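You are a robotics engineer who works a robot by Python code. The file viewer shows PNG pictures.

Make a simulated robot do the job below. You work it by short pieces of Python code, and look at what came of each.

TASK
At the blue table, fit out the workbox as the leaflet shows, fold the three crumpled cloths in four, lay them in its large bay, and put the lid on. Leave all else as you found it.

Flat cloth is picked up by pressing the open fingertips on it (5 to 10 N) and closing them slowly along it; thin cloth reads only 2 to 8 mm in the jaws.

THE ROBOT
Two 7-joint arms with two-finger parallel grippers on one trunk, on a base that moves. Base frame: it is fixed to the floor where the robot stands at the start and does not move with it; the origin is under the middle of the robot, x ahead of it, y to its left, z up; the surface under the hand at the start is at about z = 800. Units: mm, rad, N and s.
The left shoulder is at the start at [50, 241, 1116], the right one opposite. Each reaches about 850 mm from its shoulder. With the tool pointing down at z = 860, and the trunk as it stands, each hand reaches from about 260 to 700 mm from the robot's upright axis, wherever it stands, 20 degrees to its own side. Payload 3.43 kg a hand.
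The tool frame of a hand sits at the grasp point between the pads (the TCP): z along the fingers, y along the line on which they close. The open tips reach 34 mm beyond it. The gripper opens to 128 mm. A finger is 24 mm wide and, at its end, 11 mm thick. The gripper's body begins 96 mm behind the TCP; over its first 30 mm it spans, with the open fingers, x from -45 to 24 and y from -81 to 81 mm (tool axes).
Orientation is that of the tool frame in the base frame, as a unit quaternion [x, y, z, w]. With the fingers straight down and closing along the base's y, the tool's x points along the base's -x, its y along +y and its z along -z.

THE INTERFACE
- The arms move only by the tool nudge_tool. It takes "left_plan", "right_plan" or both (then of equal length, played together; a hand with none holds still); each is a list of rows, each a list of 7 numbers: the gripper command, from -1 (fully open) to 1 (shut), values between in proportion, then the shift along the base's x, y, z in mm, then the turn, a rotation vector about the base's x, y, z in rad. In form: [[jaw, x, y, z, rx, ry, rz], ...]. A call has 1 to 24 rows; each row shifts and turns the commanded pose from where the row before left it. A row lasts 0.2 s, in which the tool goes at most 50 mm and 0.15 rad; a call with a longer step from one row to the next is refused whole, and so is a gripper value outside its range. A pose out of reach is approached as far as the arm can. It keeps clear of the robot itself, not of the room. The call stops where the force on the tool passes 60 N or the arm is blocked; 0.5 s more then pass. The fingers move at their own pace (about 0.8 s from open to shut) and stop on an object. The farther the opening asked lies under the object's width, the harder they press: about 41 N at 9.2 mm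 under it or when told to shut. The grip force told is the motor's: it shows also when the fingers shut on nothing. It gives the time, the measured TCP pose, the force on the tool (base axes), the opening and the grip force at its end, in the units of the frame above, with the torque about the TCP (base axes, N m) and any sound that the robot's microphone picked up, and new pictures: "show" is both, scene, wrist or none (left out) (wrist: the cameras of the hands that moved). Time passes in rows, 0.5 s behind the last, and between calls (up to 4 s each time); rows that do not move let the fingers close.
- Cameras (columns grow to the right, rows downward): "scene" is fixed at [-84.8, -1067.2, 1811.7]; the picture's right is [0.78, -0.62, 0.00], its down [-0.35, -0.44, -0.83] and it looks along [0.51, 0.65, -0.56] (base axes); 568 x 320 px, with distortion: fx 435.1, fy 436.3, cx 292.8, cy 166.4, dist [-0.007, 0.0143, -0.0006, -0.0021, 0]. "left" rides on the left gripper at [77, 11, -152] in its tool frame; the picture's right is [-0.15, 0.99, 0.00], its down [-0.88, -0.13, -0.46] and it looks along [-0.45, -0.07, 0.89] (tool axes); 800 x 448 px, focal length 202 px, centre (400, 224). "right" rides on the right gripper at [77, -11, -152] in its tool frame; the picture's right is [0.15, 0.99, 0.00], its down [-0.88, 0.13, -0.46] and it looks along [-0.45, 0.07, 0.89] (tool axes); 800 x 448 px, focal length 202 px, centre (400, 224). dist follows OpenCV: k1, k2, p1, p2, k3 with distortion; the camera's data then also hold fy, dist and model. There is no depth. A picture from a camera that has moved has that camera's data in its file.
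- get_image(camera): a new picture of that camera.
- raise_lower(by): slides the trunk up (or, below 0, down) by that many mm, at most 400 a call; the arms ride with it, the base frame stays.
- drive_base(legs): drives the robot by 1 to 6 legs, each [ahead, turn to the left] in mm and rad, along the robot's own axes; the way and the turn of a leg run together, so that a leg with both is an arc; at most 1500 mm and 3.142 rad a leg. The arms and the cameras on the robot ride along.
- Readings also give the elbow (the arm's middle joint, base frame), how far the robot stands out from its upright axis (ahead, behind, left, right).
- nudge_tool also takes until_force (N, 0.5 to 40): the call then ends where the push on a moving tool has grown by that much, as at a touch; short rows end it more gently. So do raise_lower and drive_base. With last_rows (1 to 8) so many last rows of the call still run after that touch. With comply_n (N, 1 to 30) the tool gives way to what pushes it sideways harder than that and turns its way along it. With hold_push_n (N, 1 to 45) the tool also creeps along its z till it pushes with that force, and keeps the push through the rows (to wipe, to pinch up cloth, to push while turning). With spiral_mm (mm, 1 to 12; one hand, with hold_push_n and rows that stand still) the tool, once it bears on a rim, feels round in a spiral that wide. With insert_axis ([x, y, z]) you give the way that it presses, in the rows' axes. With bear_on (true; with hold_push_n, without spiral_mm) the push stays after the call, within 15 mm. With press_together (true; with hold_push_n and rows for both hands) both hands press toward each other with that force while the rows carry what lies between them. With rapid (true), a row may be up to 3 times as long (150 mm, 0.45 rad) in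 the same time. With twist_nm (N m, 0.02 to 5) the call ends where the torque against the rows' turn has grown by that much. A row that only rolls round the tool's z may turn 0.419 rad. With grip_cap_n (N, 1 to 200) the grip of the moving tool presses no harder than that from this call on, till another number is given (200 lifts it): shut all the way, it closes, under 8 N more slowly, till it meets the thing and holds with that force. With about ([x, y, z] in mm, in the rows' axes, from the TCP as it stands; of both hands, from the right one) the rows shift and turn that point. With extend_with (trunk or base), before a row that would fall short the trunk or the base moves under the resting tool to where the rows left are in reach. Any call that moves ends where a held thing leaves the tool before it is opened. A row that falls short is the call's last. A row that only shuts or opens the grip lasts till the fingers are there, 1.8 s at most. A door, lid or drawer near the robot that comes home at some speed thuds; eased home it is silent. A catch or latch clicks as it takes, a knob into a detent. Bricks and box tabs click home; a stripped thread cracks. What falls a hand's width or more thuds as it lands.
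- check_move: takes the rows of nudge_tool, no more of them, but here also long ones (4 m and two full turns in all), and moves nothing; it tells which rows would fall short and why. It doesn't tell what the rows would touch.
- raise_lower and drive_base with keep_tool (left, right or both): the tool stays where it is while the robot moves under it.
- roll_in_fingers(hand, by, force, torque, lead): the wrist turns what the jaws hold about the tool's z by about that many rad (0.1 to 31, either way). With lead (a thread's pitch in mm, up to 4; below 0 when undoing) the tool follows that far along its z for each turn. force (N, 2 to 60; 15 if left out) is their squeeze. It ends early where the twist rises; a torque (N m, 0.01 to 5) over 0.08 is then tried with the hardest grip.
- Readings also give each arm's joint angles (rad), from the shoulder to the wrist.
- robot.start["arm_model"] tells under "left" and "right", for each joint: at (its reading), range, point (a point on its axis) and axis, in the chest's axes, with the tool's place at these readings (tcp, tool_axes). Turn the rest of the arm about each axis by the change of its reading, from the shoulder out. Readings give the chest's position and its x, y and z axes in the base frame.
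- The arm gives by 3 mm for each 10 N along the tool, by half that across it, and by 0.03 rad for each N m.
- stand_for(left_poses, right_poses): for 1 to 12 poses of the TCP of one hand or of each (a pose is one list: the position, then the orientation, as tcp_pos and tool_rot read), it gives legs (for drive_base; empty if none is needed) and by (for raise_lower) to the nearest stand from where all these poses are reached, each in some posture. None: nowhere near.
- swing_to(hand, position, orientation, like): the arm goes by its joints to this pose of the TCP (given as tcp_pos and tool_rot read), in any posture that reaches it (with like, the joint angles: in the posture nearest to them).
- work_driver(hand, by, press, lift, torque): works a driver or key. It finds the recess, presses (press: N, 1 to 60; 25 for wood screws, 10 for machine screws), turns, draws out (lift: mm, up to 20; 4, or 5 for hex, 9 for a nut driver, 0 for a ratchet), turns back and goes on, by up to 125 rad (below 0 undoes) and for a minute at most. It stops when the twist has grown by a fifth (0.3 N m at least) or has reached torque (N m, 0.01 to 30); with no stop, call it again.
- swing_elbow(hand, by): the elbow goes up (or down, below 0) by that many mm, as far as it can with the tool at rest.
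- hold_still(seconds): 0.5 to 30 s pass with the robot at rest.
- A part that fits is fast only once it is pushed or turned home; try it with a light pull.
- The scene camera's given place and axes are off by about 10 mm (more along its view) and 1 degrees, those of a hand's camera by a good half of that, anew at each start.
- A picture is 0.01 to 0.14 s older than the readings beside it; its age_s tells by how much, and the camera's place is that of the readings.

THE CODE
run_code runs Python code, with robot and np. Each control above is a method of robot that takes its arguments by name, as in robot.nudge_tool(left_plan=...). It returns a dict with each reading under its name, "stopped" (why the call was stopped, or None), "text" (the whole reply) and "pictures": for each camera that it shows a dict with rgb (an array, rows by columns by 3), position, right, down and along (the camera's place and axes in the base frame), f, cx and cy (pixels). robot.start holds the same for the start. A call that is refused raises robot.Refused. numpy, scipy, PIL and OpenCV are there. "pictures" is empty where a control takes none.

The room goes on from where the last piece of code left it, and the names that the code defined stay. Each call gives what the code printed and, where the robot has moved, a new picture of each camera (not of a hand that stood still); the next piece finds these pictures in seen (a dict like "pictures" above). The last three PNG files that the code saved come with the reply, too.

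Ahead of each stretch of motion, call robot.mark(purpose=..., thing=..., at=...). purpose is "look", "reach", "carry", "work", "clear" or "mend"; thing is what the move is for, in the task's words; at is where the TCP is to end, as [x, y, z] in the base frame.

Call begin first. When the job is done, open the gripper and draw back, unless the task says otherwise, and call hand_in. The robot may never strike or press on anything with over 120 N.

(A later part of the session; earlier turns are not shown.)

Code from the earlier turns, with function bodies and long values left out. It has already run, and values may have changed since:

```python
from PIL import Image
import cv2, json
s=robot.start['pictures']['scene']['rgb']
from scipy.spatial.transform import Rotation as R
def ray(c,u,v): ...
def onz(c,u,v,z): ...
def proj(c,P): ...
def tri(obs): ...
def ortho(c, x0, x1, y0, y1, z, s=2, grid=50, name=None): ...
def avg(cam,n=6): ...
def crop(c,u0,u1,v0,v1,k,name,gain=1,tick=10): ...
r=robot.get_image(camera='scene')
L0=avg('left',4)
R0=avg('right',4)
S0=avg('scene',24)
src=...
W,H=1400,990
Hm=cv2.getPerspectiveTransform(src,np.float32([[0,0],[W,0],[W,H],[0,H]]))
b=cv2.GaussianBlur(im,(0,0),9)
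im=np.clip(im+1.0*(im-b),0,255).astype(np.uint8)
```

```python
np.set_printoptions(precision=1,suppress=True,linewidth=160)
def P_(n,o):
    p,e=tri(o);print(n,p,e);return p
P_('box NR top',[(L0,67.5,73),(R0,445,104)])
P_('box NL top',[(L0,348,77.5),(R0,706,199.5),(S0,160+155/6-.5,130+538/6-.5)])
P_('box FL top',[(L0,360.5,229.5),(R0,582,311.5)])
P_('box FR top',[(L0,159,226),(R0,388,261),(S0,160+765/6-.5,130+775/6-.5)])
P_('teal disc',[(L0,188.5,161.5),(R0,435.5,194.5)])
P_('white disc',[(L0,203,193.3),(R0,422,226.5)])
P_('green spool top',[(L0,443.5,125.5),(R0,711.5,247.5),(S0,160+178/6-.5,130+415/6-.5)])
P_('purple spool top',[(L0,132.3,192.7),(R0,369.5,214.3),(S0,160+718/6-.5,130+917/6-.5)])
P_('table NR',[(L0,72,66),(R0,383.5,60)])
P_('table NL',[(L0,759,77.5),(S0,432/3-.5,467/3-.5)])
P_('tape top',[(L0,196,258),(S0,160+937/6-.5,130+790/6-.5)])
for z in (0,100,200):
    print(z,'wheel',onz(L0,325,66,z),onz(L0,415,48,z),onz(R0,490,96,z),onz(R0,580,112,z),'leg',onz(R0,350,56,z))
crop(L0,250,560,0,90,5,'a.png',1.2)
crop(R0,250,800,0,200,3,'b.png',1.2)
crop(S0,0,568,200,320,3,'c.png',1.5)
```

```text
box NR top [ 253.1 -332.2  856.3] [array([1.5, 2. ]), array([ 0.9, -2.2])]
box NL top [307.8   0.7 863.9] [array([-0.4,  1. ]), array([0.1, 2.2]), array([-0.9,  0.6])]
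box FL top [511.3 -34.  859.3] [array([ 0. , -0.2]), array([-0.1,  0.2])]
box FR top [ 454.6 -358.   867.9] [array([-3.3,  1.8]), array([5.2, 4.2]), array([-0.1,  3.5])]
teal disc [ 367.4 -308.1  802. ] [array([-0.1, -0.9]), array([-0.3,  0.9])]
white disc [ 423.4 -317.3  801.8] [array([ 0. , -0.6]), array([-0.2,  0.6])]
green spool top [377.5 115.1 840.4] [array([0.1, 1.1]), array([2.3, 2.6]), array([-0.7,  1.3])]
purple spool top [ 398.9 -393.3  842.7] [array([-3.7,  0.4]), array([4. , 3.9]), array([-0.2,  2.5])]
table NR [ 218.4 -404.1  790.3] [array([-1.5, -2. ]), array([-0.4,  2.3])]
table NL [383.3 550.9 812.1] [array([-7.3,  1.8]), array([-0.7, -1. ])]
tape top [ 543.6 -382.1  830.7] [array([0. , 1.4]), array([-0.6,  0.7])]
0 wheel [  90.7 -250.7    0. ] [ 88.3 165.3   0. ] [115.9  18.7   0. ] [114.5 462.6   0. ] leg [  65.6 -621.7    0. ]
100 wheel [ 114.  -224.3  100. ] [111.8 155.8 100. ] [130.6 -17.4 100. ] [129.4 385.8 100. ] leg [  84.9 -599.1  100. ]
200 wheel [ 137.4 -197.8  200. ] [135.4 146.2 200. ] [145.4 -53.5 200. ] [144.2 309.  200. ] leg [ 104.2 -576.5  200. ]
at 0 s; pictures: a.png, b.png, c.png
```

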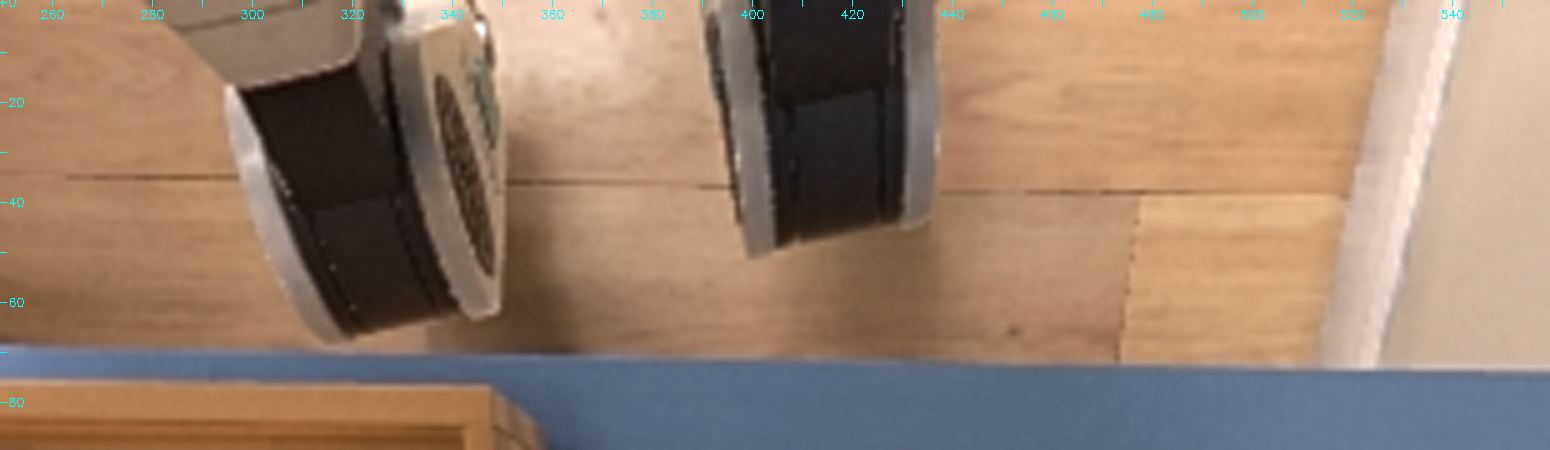

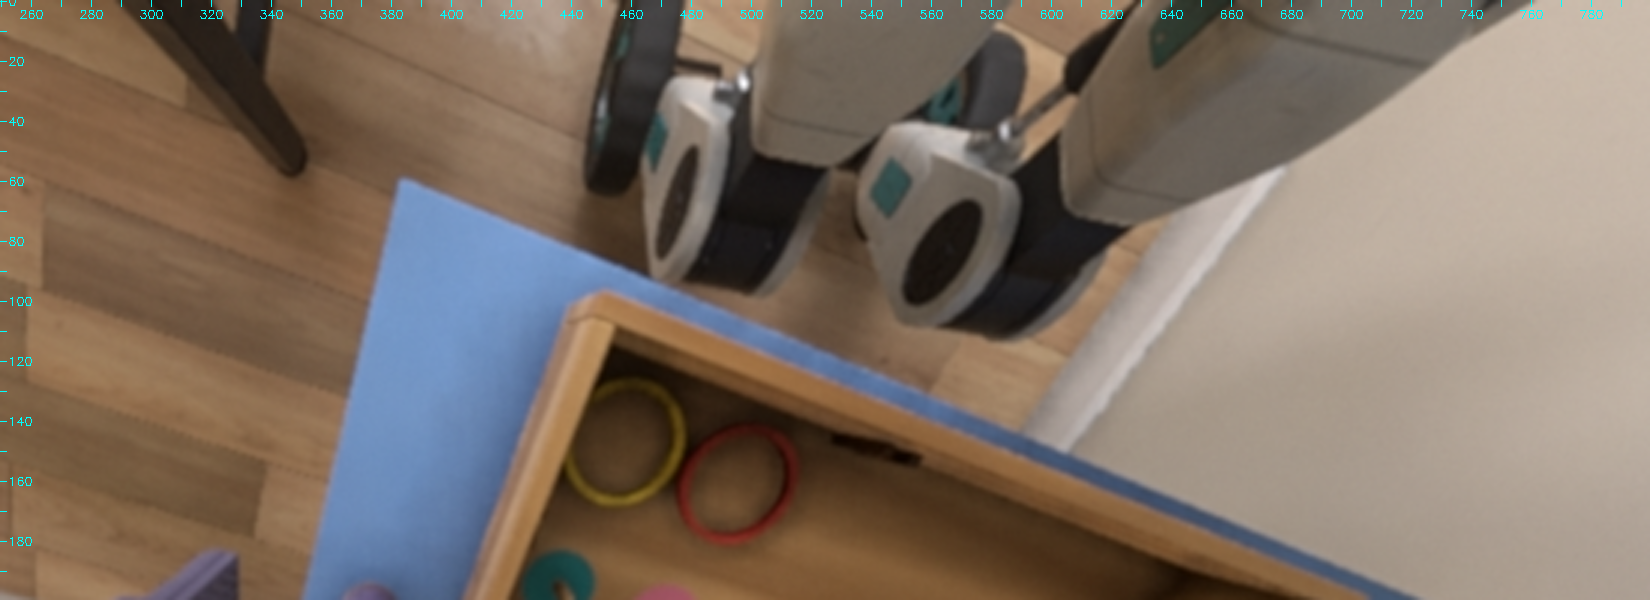

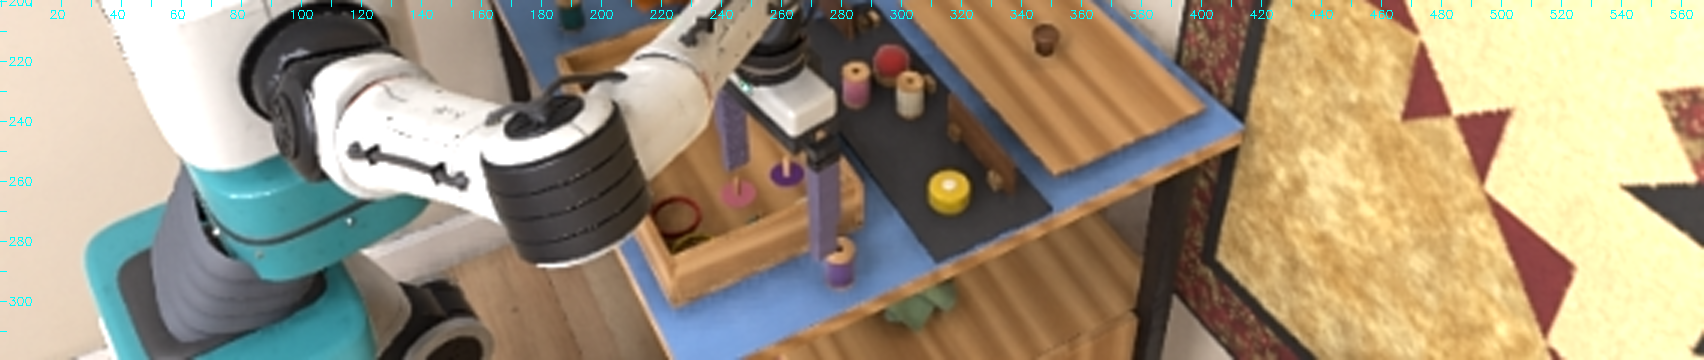

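```python
from scipy.spatial.transform import Slerp
ST=dict(robot.start)
def upd(r):
    for k,v in r.items():
        if k not in('pictures','text'): ST[k]=v
    return r
def RD(yaw=0,tilt=0,roll=0):
    return R.from_euler('z',yaw,degrees=True)*R.from_euler('y',-tilt,degrees=True)*R.from_euler('x',roll,degrees=True)*R.from_quat([0,1,0,0])
def pos(h): return np.array(ST[h+'_tcp_pos'],float)
def rot(h): return R.from_quat(ST[h+'_tool_rot'])
def jw(w): return float(np.clip(1-2*w/128,-1,1))
JAW={'left':-1.,'right':-1.}
def _seg(h,wps,v,w):
    P=[pos(h)];Q=[rot(h)];J=[JAW[h]]
    for wp in wps:
        p,q,j=(list(wp)+[None,None])[:3]
        P.append(P[-1] if p is None else np.array(p,float));Q.append(Q[-1] if q is None else q);J.append(J[-1] if j is None else jw(j))
    c=[max(np.linalg.norm(P[i+1]-P[i])/v,(Q[i+1]*Q[i].inv()).magnitude()/w,1e-3) for i in range(len(wps))]
    return np.array(P),Q,J,np.r_[0,np.cumsum(c)]
def _ease(N):
    k=np.ones(N)
    if N>=6: k[[0,-1]]=.35;k[[1,-2]]=.75
    elif N>=3: k[[0,-1]]=.6
    return np.r_[0,np.cumsum(k)]/k.sum()
def _rows(seg,N):
    P,Q,J,c=seg;s=np.clip(_ease(N)*c[-1],0,c[-1])
    p=np.stack([np.interp(s,c,P[:,i]) for i in range(3)],1)
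    q=Slerp(c,R.concatenate(Q))(s)
    rows=[]
    for i in range(N):
        k=min(np.searchsorted(c,s[i+1]-1e-9),len(J)-1)
        rows.append([J[max(k,1)]]+list(map(float,p[i+1]-p[i]))+list(map(float,(q[i+1]*q[i].inv()).as_rotvec())))
    return rows
def mkplan(left=None,right=None,v=42,w=0.135,N=None):
    segs={h:_seg(h,x,v,w) for h,x in(('left',left),('right',right)) if x}
    if N is None:
        c=max(s[3][-1] for s in segs.values());N=1
        while np.diff(_ease(N)).max()*c>1.0: N+=1
    return {h+'_plan':_rows(s,N) for h,s in segs.items()}
def brief(r,hs=('left','right')):
    for h in hs:
        q=rot(h);e=(q*R.from_quat([0,1,0,0]).inv()).as_euler('ZYX',degrees=True)
        print(h,pos(h),'yaw/tilt/roll',e*[1,-1,1],'F',np.array(ST[h+'_force']),'T',[round(x,2) for x in ST[h+'_wrist_torque']],'open',ST[h+'_opening'],'grip',ST[h+'_gripper_force'],'elb',np.array(ST[h+'_elbow']))
    known=('time','left_','right_','trunk travel','robot x','stands out','chest','at ')
    ex=[l for l in r['text'].split('\n') if not l.startswith(known)]
    print('t',ST['time'],'stopped:',r['stopped'],ex if ex else '')
def run(pl,quiet=False,**kw):
    N=len(next(iter(pl.values())))
    nc=-(-N//24);sz=-(-N//nc)
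    for i in range(0,N,sz):
        r=upd(robot.nudge_tool(**{k:v[i:i+sz] for k,v in pl.items()},**kw))
        for k,v in pl.items(): JAW[k[:-5]]=v[i:i+sz][-1][0]
        if r['stopped']: break
    if not quiet: brief(r,[k[:-5] for k in pl])
    return r
def go(left=None,right=None,v=42,w=0.135,N=None,tail=0,**kw):
    pl=mkplan(left,right,v,w,N)
    for k in pl: pl[k]+= [[pl[k][-1][0],0,0,0,0,0,0]]*tail
    return run(pl,**kw)
def chk(left=None,right=None):
    pl=mkplan(left,right,v=120,w=.5)
    print(robot.check_move(**pl)['text'])
def snap(cam,n=3):
    c=avg(cam,n)
    if cam!='scene': c['tcp']=pos(cam);c['rot']=rot(cam)
    c['cam']=cam
    return c
for c,n in((L0,'left'),(R0,'right')): c['tcp']=pos(n);c['rot']=rot(n);c['cam']=n
S0['cam']='scene'
def pose(p,q): return list(map(float,p))+list(map(float,q.as_quat()))
rp=[pose([630,-35,870],RD(82)),pose([630,-35,960],RD(82)),pose([380,-210,870],RD(-9)),pose([615,-330,870],RD(82)),pose([335,-275,870],RD(81)),pose([377,115,860],RD(0)),pose([298,-303,850],RD(0)),pose([625,-200,850],RD(0))]
print(robot.stand_for(right_poses=rp)['text'])
print(robot.stand_for(right_poses=rp+[pose([790,-270,850],RD(0,25))])['text'])
```

```text
legs: [[0.0, 0.785], [106.1, 0.0], [0.0, -0.524]]
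by: 100.0
legs: [[0.0, 0.785], [106.1, 0.0], [0.0, -0.524]]
by: 100.0
at 0 s; pictures: scene
```

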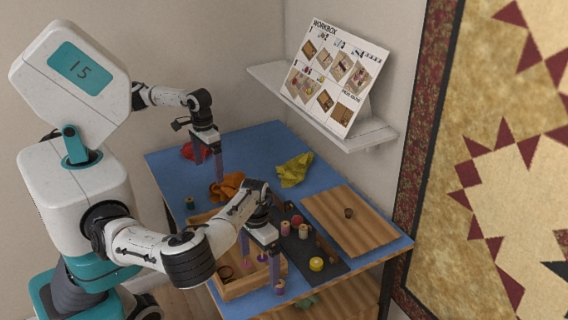

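```python
def reach1(h,p,q,base=(0,0,0)):
    # is pose reached if the base stood at base (x,y,deg), judged from the present stand
    bx,by,bh=ST['robot x, y, heading']
    Rn=R.from_euler('z',base[2],degrees=True);Rc=R.from_euler('z',bh)
    T=Rc*Rn.inv()
    p2=T.apply(np.array(p,float)-[base[0],base[1],0])+[bx,by,0]
    return robot.stand_for(**{h+'_poses':[pose(p2,T*q)]})['text'].replace('\n',' ')
for base in [(0,0,0),(60,0,0),(70,0,8)]:
    print(base)
    for a in rp+[pose([790,-270,850],RD(0,25))]:
        print(np.array(a[:3]),reach1('right',a[:3],R.from_quat(a[3:]),base))
chk(right=[([500,-200,960],RD(45)),([570,-35,950],RD(82)),([570,-35,865],RD(82)),([570,-35,950],RD(82)),([320,-210,950],RD(-9)),([320,-210,865],RD(-9))])
```

```text
(0, 0, 0)
[630. -35. 870.] legs: [[75.0, 0.0], [0.0, 0.262]] by: 0.0
[630. -35. 960.] legs: [[75.0, 0.0], [0.0, 0.262]] by: 0.0
[ 380. -210.  870.] legs: [] by: 0.0
[ 615. -330.  870.] legs: [[0.0, -0.785], [106.1, 0.0], [0.0, 0.785]] by: 0.0
[ 335. -275.  870.] legs: [] by: 0.0
[377. 115. 860.] legs: [[75.0, 0.0]] by: 0.0
[ 298. -303.  850.] legs: [] by: 0.0
[ 625. -200.  850.] legs: [[75.0, 0.0], [0.0, 0.262]] by: 0.0
[ 790. -270.  850.] legs: [[75.0, 0.0], [0.0, 0.524]] by: 0.0
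(60, 0, 0)
[630. -35. 870.] legs: [[0.0, 0.785], [106.1, 0.0], [0.0, -0.785]] by: 0.0
[630. -35. 960.] legs: [[0.0, 0.785], [106.1, 0.0], [0.0, -0.785]] by: 0.0
[ 380. -210.  870.] legs: [] by: 0.0
[ 615. -330.  870.] legs: [[75.0, 0.0]] by: 0.0
[ 335. -275.  870.] legs: [] by: 0.0
[377. 115. 860.] legs: [] by: 0.0
[ 298. -303.  850.] legs: [] by: 100.0
[ 625. -200.  850.] legs: [[75.0, 0.0]] by: 0.0
[ 790. -270.  850.] legs: [[75.0, 0.0], [0.0, 0.262]] by: 0.0
(70, 0, 8)
[630. -35. 870.] legs: [[75.0, 0.0]] by: 0.0
[630. -35. 960.] legs: [[75.0, 0.0]] by: 0.0
[ 380. -210.  870.] legs: [] by: 0.0
[ 615. -330.  870.] legs: [] by: 0.0
[ 335. -275.  870.] legs: [[0.0, -1.571], [-75.0, 0.0], [0.0, 1.571]] by: 0.0
[377. 115. 860.] legs: [] by: 0.0
[ 298. -303.  850.] legs: [[-75.0, 0.0]] by: 0.0
[ 625. -200.  850.] legs: [] by: 0.0
[ 790. -270.  850.] legs: [[75.0, 0.0]] by: 0.0
right hand would fall short: row 4, 5, 6, 7, 8 (row 4: joint 1, 2 at its end (1 is at the shoulder); short by 107.0 mm and 0.367 rad; another posture of the arm reaches the last pose; with extend_with the robot looks for a place from which the rows are in reach)
at 0 s; pictures: scene
```

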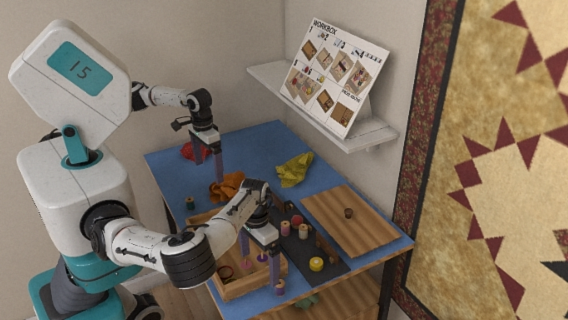

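```python
from scipy.optimize import least_squares
AM=robot.start['arm_model']
def fk(h,q,pts=False):
    m=AM[h];Rm=np.eye(3);t=np.zeros(3);out=[]
    for i in range(7):
        a=np.array(m['axis'][i]);p=np.array(m['point'][i])
        out.append(Rm@p+t)
        Ri=R.from_rotvec(a/np.linalg.norm(a)*(q[i]-m['at'][i])).as_matrix()
        t=Rm@(p-Ri@p)+t;Rm=Rm@Ri
    P=Rm@np.array(m['tcp'])+t;Q=Rm@np.array(m['tool_axes']).T
    return (P,Q,np.array(out)) if pts else (P,Q)
def tochest(p,q,base=None,cz=None):
    if base is None:
        bx,by,bh=ST['robot x, y, heading'];base=(bx,by,np.degrees(bh))
    if cz is None: cz=ST['chest position'][2]
    Rb=R.from_euler('z',base[2],degrees=True)
    return Rb.inv().apply(np.array(p,float)-[base[0],base[1],cz]),(Rb.inv()*q)
def ik(h,p,q,q0,base=None,cz=None,ez=None,reg=3):
    pc,qc=tochest(p,q,base,cz);rg=np.array(AM[h]['range'])
    def f(x):
        P,Q,o=fk(h,x,True)
        e=[P-pc,200*(R.from_matrix(Q)*qc.inv()).as_rotvec(),reg*(x-q0)*.1]
        if ez is not None: e.append([0.05*(o[3][2]-ez)])
        return np.concatenate(e)
    s=least_squares(f,np.clip(q0,rg[:,0]+.021,rg[:,1]-.021),bounds=(rg[:,0]+.02,rg[:,1]-.02))
    e=f(s.x);return s.x,np.linalg.norm(e[:6]),fk(h,s.x,True)[2]
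np.set_printoptions(precision=2)
qB=np.array([1.3,.5,1.2,1.4,1.4,-1.5,0.5])
for cz in (1116,1180,1229):
  for base in [(60,0,0),(70,0,8)]:
    print(cz,base)
    for a in rp+[pose([790,-270,850],RD(0,25))]:
        best=None
        for q0 in ([1.3,.5,1.2,1.4,1.4,-1.5,0.5],[1.3,.5,1.2,1.4,1.4,-1.5,-1.5],[1.3,.5,1.2,1.4,-1.4,1.5,-2],[1.3,.5,1.2,1.4,-1.4,1.5,2]):
            x,e,o=ik('right',a[:3],R.from_quat(a[3:]),np.array(q0),base,cz,ez=-30)
            if best is None or e<best[1]-.5: best=(x,e,o)
        x,e,o=best
        print(np.array(a[:3]),x,round(e,1),o[3].round())
np.set_printoptions(precision=1)
```

```text
1116 (60, 0, 0)
[630. -35. 870.] [ 1.46  0.09 -1.38  0.96  1.38 -1.65 -0.57] 0.0 [ 359. -248.  -31.]
[630. -35. 960.] [ 1.43 -0.02 -0.91  0.91  1.02 -1.98 -0.66] 0.0 [ 358. -218.  -30.]
[ 380. -210.  870.] [ 1.38  1.02 -1.4   2.35  1.5  -1.64  1.48] 0.0 [ 226. -495.  -31.]
[ 615. -330.  870.] [ 1.42  0.79 -1.35  1.28  1.44 -1.65 -0.96] 0.0 [ 279. -448.  -31.]
[ 335. -275.  870.] [ 1.13  1.34 -1.15  2.49  1.51 -1.65 -0.28] 3.0 [ 135. -538.  -31.]
[377. 115. 860.] [ 1.47 -0.12 -1.55  1.64  1.47 -1.61  1.76] 0.0 [ 354. -183.  -30.]
[ 298. -303.  850.] [ 0.43  1.48 -0.56  2.49  1.5  -1.59  0.97] 20.9 [  82. -549.  -29.]
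[ 625. -200.  850.] [ 1.45  0.53 -1.47  1.25  1.46 -1.58  0.71] 0.0 [ 325. -382.  -31.]
[ 790. -270.  850.] [ 1.46  0.41 -1.51  0.74  1.34 -1.1   0.37] 0.0 [ 340. -347.  -31.]
1116 (70, 0, 8)
[630. -35. 870.] [ 1.46  0.36 -1.41  1.26  1.43 -1.65 -0.4 ] 0.0 [ 345. -332.  -31.]
[630. -35. 960.] [ 1.44  0.28 -1.06  1.23  1.27 -1.97 -0.44] 0.0 [ 351. -310.  -30.]
[ 380. -210.  870.] [ 1.27  1.24 -1.29  2.49  1.51 -1.65  1.54] 2.7 [ 166. -528.  -31.]
[ 615. -330.  870.] [ 1.35  1.07 -1.29  1.51  1.46 -1.65 -0.88] 0.0 [ 212. -505.  -31.]
[ 335. -275.  870.] [-0.11  1.47  0.09  2.49  1.6  -1.67 -0.36] 29.2 [  67. -550.  -30.]
[377. 115. 860.] [ 1.47  0.02 -1.55  1.79  1.48 -1.61  1.91] 0.0 [ 359. -227.  -30.]
[ 298. -303.  850.] [-1.13  1.3   1.01  2.49  1.56 -1.63  0.83] 44.2 [  -5. -545.  -37.]
[ 625. -200.  850.] [ 1.43  0.8  -1.45  1.5   1.47 -1.58  0.83] 0.0 [ 277. -451.  -31.]
[ 790. -270.  850.] [ 1.44  0.75 -1.5   1.1   1.27 -1.12  0.55] 0.0 [ 289. -438.  -31.]
1180 (60, 0, 0)
[630. -35. 870.] [ 1.48  0.08 -1.67  0.92  1.56 -1.43 -0.58] 0.0 [ 359. -245.  -31.]
[630. -35. 960.] [ 1.45  0.07 -1.26  0.96  1.3  -1.74 -0.58] 0.0 [ 359. -244.  -31.]
[ 380. -210.  870.] [ 1.41  1.01 -1.69  2.32  1.33 -1.44  1.48] 0.0 [ 229. -493.  -31.]
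[ 615. -330.  870.] [ 1.44  0.79 -1.6   1.25  1.52 -1.43 -0.96] 0.0 [ 281. -446.  -31.]
[ 335. -275.  870.] [ 1.21  1.34 -1.52  2.47  1.28 -1.45 -0.27] 0.0 [ 136. -538.  -31.]
[377. 115. 860.] [ 1.48 -0.14 -1.76  1.6   1.48 -1.4   1.76] 0.0 [ 353. -179.  -30.]
[ 298. -303.  850.] [ 0.69  1.49 -1.13  2.49  1.21 -1.37  1.03] 9.1 [  85. -549.  -29.]
[ 625. -200.  850.] [ 1.47  0.51 -1.71  1.21  1.56 -1.36  0.71] 0.0 [ 329. -375.  -31.]
[ 790. -270.  850.] [ 1.49  0.34 -1.96  0.63  1.72 -0.85  0.34] 0.0 [ 347. -326.  -32.]
1180 (70, 0, 8)
[630. -35. 870.] [ 1.47  0.35 -1.65  1.23  1.52 -1.43 -0.41] 0.0 [ 346. -330.  -31.]
[630. -35. 960.] [ 1.45  0.35 -1.32  1.26  1.4  -1.74 -0.41] 0.0 [ 346. -329.  -31.]
[ 380. -210.  870.] [ 1.32  1.23 -1.64  2.47  1.28 -1.45  1.55] 0.0 [ 167. -527.  -31.]
[ 615. -330.  870.] [ 1.38  1.07 -1.53  1.48  1.49 -1.43 -0.88] 0.0 [ 214. -503.  -31.]
[ 335. -275.  870.] [-0.15  1.5  -0.2   2.49  1.32 -1.45 -0.34] 20.9 [  65. -550.  -30.]
[377. 115. 860.] [ 1.48  0.   -1.76  1.75  1.45 -1.4   1.91] 0.0 [ 359. -222.  -30.]
[ 298. -303.  850.] [-1.13  1.3   0.69  2.49  1.24 -1.42  0.87] 31.2 [  -6. -544.  -44.]
[ 625. -200.  850.] [ 1.45  0.78 -1.68  1.45  1.51 -1.36  0.82] 0.0 [ 282. -445.  -31.]
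[ 790. -270.  850.] [ 1.46  0.7  -1.79  1.03  1.41 -0.9   0.58] 0.0 [ 297. -426.  -31.]
1229 (60, 0, 0)
[630. -35. 870.] [ 1.49  0.02 -1.93  0.85  1.76 -1.25 -0.62] 0.0 [ 359. -228.  -31.]
[630. -35. 960.] [ 1.47  0.09 -1.49  0.95  1.44 -1.57 -0.57] 0.0 [ 359. -249.  -31.]
[ 380. -210.  870.] [ 1.44  0.96 -1.91  2.25  1.22 -1.28  1.51] 0.0 [ 240. -485.  -31.]
[ 615. -330.  870.] [ 1.46  0.74 -1.8   1.19  1.61 -1.26 -0.98] 0.0 [ 289. -437.  -31.]
[ 335. -275.  870.] [ 1.32  1.29 -1.84  2.4   1.13 -1.29 -0.23] 0.0 [ 151. -533.  -32.]
[377. 115. 860.] [ 1.49 -0.19 -1.93  1.55  1.5  -1.23  1.76] 0.0 [ 350. -166.  -30.]
[ 298. -303.  850.] [ 1.01  1.44 -1.66  2.45  1.   -1.23  1.11] 0.0 [  99. -546.  -33.]
[ 625. -200.  850.] [ 1.49  0.45 -1.93  1.13  1.67 -1.18  0.68] 0.0 [ 336. -359.  -31.]
[ 790. -270.  850.] [ 1.47  0.17 -2.55  0.44  2.43 -0.68  0.13] 0.1 [ 354. -283.  -46.]
1229 (70, 0, 8)
[630. -35. 870.] [ 1.49  0.31 -1.85  1.17  1.62 -1.26 -0.43] 0.0 [ 350. -317.  -31.]
[630. -35. 960.] [ 1.46  0.36 -1.5   1.26  1.46 -1.57 -0.4 ] 0.0 [ 345. -333.  -31.]
[ 380. -210.  870.] [ 1.39  1.18 -1.91  2.4   1.13 -1.29  1.59] 0.0 [ 182. -521.  -31.]
[ 615. -330.  870.] [ 1.41  1.03 -1.73  1.42  1.53 -1.26 -0.89] 0.0 [ 223. -497.  -31.]
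[ 335. -275.  870.] [ 0.4   1.51 -1.    2.49  1.07 -1.28 -0.24] 6.1 [  74. -550.  -29.]
[377. 115. 860.] [ 1.49 -0.04 -1.93  1.69  1.44 -1.23  1.91] 0.0 [ 357. -209.  -30.]
[ 298. -303.  850.] [-1.13  1.36  0.43  2.49  0.96 -1.25  1.  ] 12.4 [   6. -546.  -41.]
[ 625. -200.  850.] [ 1.47  0.73 -1.88  1.39  1.56 -1.19  0.81] 0.0 [ 292. -434.  -31.]
[ 790. -270.  850.] [ 1.49  0.61 -2.08  0.93  1.61 -0.7   0.57] 0.0 [ 312. -405.  -32.]
at 0 s; pictures: none, as the robot has not moved
```

```python
print('left wall base',onz(L0,514,72,0),onz(L0,528,2,0),onz(R0,592,145,0),onz(R0,655,78,0))
for n,(u,v) in dict(FL=(835,360),FR=(1243,724),NL=(432,467)).items(): print(n,onz(S0,u/3-.33,v/3-.33,800))
# shelf and leaflet for several heights
for z in (1000,1050,1100,1150):
    print(z,[onz(S0,u/3-.33,v/3-.33,z).round() for u,v in((740,203),(1043,447),(1197,398),(862,181))])
x,e,o=ik('left',[480,260,1080],RD(0),np.array(ST['left_joint angles']),(50,0,0),1206);print(x,e,o[3])
```

```text
left wall base [242.5 610.4   0. ] [ 11.2 642.3   0. ] [241.3 603.2   0. ] [-57.2 719.    0. ]
FL [1031.7  460.1  800. ]
FR [ 880.1 -494.4  800. ]
NL [388.1 559.2 800. ]
1000 [array([1015.,  693., 1000.]), array([ 874., -166., 1000.]), array([1106., -202., 1000.]), array([1235.,  648., 1000.])]
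1050 [array([ 947.,  585., 1050.]), array([ 815., -221., 1050.]), array([1033., -255., 1050.]), array([1154.,  542., 1050.])]
1100 [array([ 879.,  476., 1100.]), array([ 756., -277., 1100.]), array([ 959., -309., 1100.]), array([1072.,  437., 1100.])]
1150 [array([ 812.,  368., 1150.]), array([ 697., -332., 1150.]), array([ 886., -362., 1150.]), array([ 991.,  331., 1150.])]
[ 1.7  1.  -1.4  1.9 -1.4  1.8 -2.2] 0.0004281182506992407 [242.6 482.5  34.4]
at 0 s; pictures: none, as the robot has not moved
```

```python
robot.mark(purpose='reach',thing='long divider',at=[630,-35,870])
r=upd(robot.raise_lower(by=90));brief(r)
r=upd(robot.drive_base(legs=[[50,0]]));brief(r)
print(ST['robot x, y, heading'],ST['chest position'],ST['trunk travel left (down, up)'])
L1=snap('left');R1=snap('right');S1=snap('scene',6)
Image.fromarray(L1['rgb'].astype(np.uint8)).save('a.png')
Image.fromarray(R1['rgb'].astype(np.uint8)).save('b.png')
crop(S1,160,420,130,320,6,'c.png',1.2)
```

```text
left [ 438.5   43.7 1092.4] yaw/tilt/roll [-0.1  0.1  0.1] F [ 0.7  1.1 -0.9] T [-0.14, 0.17, 0.16] open 128.0 grip 0.1 elb [ 344.  322. 1268.]
right [ 354.3 -363.8 1028.4] yaw/tilt/roll [ 0.  -0.1  0.1] F [-0.1  1.8  0.7] T [-0.42, -0.25, -0.17] open 128.0 grip 0.1 elb [ 107. -522. 1327.]
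t 1.7 stopped: None 
left [ 488.8   43.6 1092.7] yaw/tilt/roll [-0.2 -0.   0.1] F [-0.8  1.1 -2.2] T [-0.21, -0.23, 0.22] open 128.0 grip 0.2 elb [ 394.  322. 1268.]
right [ 404.6 -363.8 1028.2] yaw/tilt/roll [ 0.1 -0.1  0. ] F [1.2 0.9 0.4] T [0.02, 0.12, -0.11] open 128.0 grip 0.0 elb [ 157. -522. 1327.]
t 2.9 stopped: None 
[47.9, 1.6, -0.001] [50.6, 0.0, 1207.2] [-378.0, 23.0]
at 3 s; pictures: scene, right, left, a.png, b.png, c.png
```

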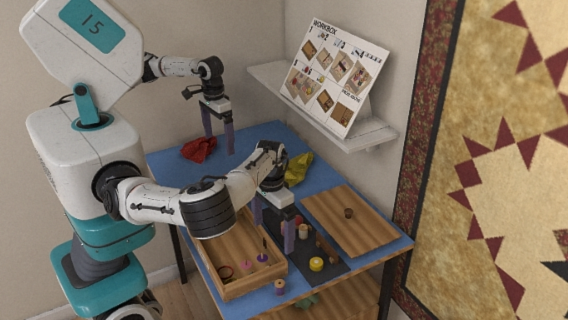

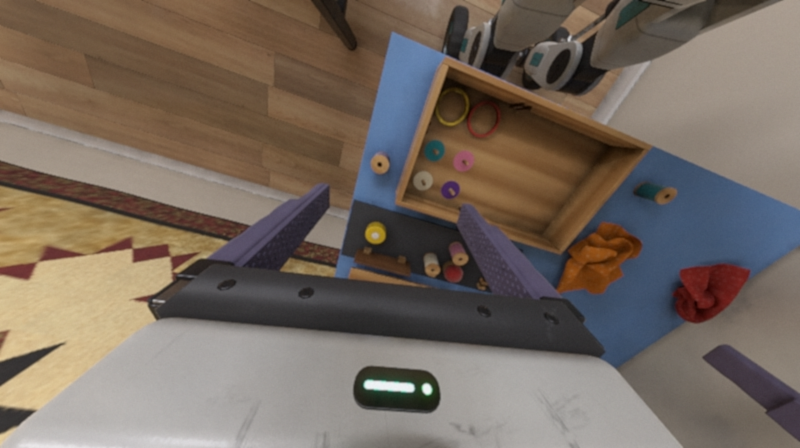

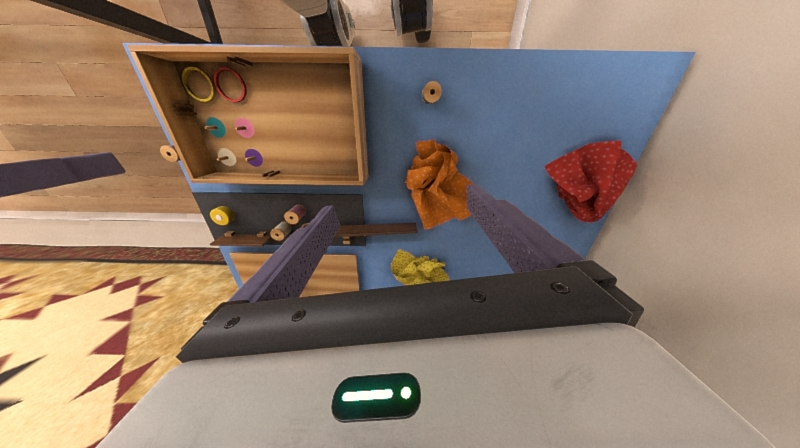

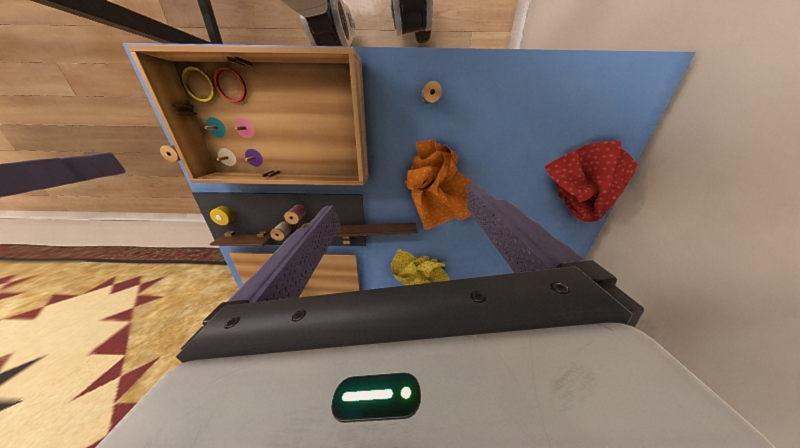

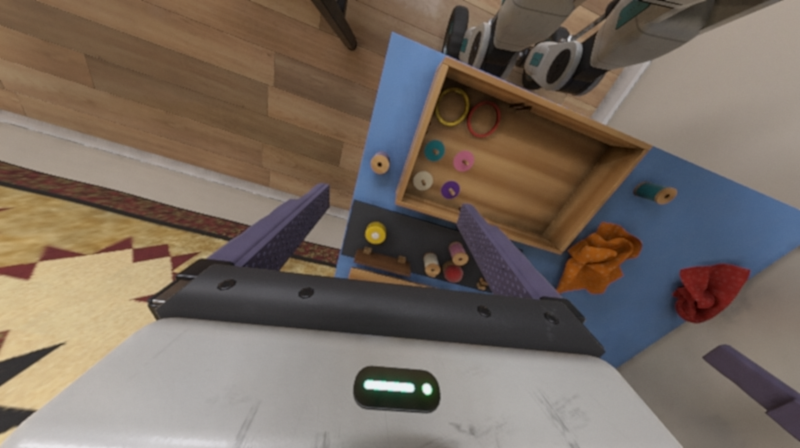

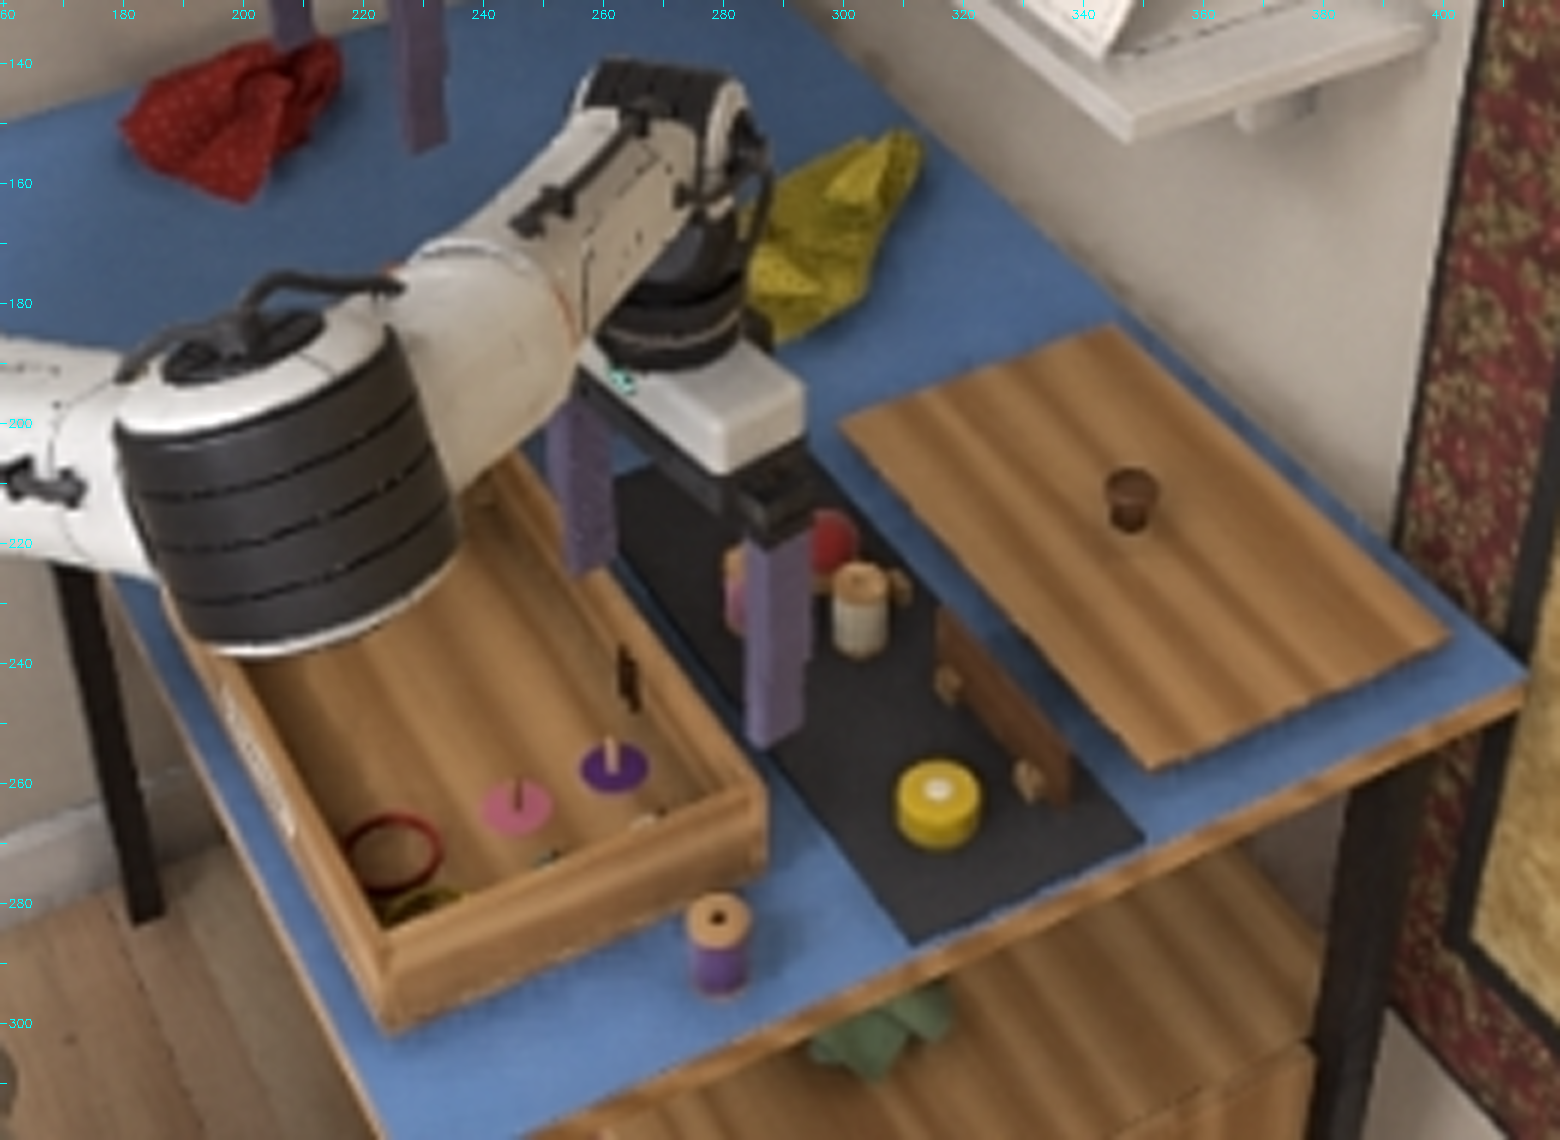

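```python
def tochest(p,q,base=None,cz=None):
    if base is None:
        c=ST['chest position'];ax=ST['chest axes'][0];base=(c[0],c[1],np.degrees(np.arctan2(ax[1],ax[0])))
    if cz is None: cz=ST['chest position'][2]
    Rb=R.from_euler('z',base[2],degrees=True)
    return Rb.inv().apply(np.array(p,float)-[base[0],base[1],cz]),(Rb.inv()*q)
tp=[622,-75,960];tq=RD(83)
x,e,o=ik('right',tp,tq,np.array([1.4,.3,-1.5,1.1,1.4,-1.5,-.5]),ez=-20);print(x.round(2).tolist(),e)
q0=np.array(ST['right_joint angles'])
for s in np.linspace(0,1,9):
    P,Q=fk('right',q0+(x-q0)*s);print(P+ST['chest position'],Q[:,2])
chk(left=[([540,280,1080],RD(0))])
chk(right=[(tp,tq)])
```

```text
[1.5, 0.21, -1.47, 1.05, 1.47, -1.61, -0.61] 0.00019937336273994564
[ 404.7 -363.6 1028.5] [-0.  0. -1.]
[ 421.2 -407.8 1012.5] [ 0.1  0.1 -1. ]
[ 437.9 -418.6  975.4] [ 0.1  0.3 -1. ]
[ 464.1 -390.8  932.5] [ 0.1  0.4 -0.9]
[ 498.4 -330.7  900. ] [ 0.   0.5 -0.9]
[ 533.1 -253.3  886.9] [-0.1  0.5 -0.9]
[ 563.3 -176.6  893.3] [-0.1  0.4 -0.9]
[ 590.9 -115.2  916.7] [-0.1  0.2 -1. ]
[622. -75. 960.] [ 0.  0. -1.]
every row is in reach
right hand would fall short: row 3, 4 (row 3: joint 1, 2 at its end (1 is at the shoulder); short by 65.0 mm and 0.262 rad; another posture of the arm reaches the last pose; with extend_with the robot looks for a place from which the rows are in reach)
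at 3 s; pictures: scene
```

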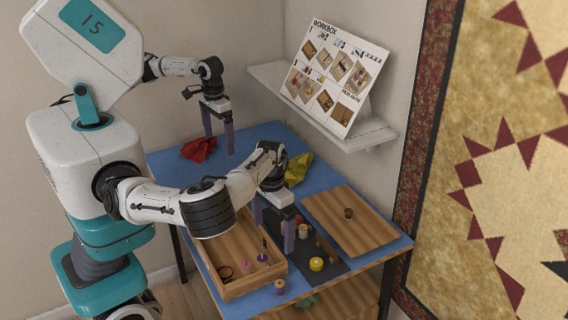

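```python
robot.mark(purpose='clear',thing='left hand, out of the way of the long divider',at=[540,280,1080])
go(left=[([540,280,1080],RD(0))])
tp=[622,-65,1005];tq=RD(83)
x,e,o=ik('right',tp,tq,np.array([1.4,.3,-1.5,1.1,1.4,-1.5,-.5]),ez=-20);print(x.round(2).tolist(),e)
robot.mark(purpose='reach',thing='long divider',at=tp)
r=upd(robot.swing_to(hand='right',position=tp,orientation=list(tq.as_quat()),like=list(map(float,x))));brief(r)
print(ST['right_joint angles'],ST['chest position'])
L2=snap('left');R2=snap('right');S2=snap('scene',6)
```

```text
left [ 540.2  279.6 1080.5] yaw/tilt/roll [-0.2 -0.   0. ] F [ 0.7  1.7 -2. ] T [-0.33, -0.04, 0.17] open 128.0 grip 0.1 elb [ 315.  464. 1242.]
t 5.0 stopped: None ["left joints allow a turn about the tool's z of: [0.524, -5.411]"]
[1.49, 0.16, -1.28, 1.02, 1.36, -1.76, -0.61] 0.00043516832908200117
left [ 540.2  279.6 1080.6] yaw/tilt/roll [-0.2 -0.   0.1] F [ 0.3  1.1 -2.1] T [-0.25, -0.15, 0.27] open 128.0 grip 0.1 elb [ 315.  463. 1241.]
right [ 622.   -65.1 1004.6] yaw/tilt/roll [82.9 -0.1  0.2] F [0.  0.3 0.3] T [-0.09, 0.05, -0.01] open 128.0 grip 0.0 elb [ 409. -269. 1188.]
t 9.5 stopped: None 
[1.491, 0.152, -1.281, 1.014, 1.356, -1.766, -0.616] [50.4, -0.0, 1206.7]
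at 10 s; pictures: scene, right, left
```

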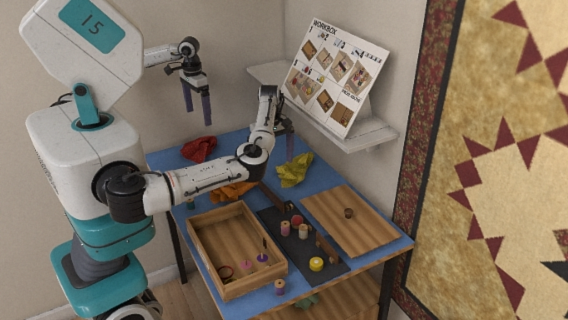

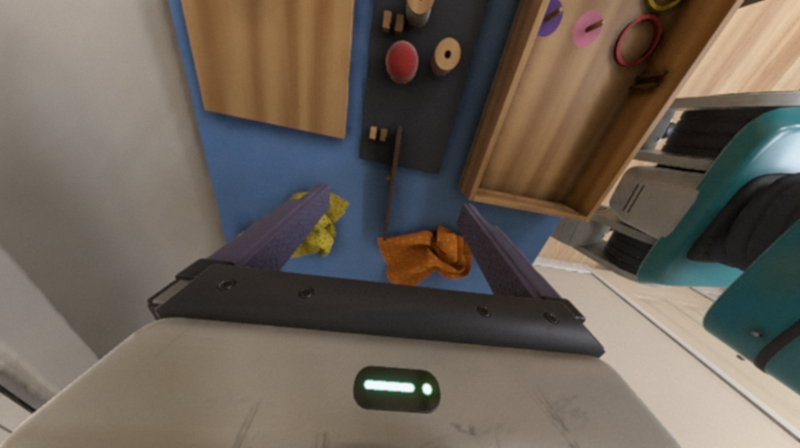

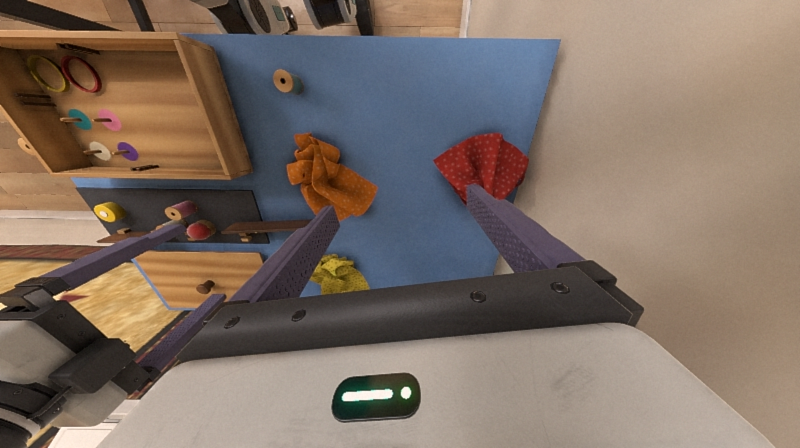

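```python
crop(R2,340,480,100,260,7,'a.png',1.6)
crop(L2,200,330,195,265,10,'b.png',1.4)
crop(S2,170,350,170,310,8,'c.png',1.3)
```

```text
at 10 s; pictures: a.png, b.png, c.png
```

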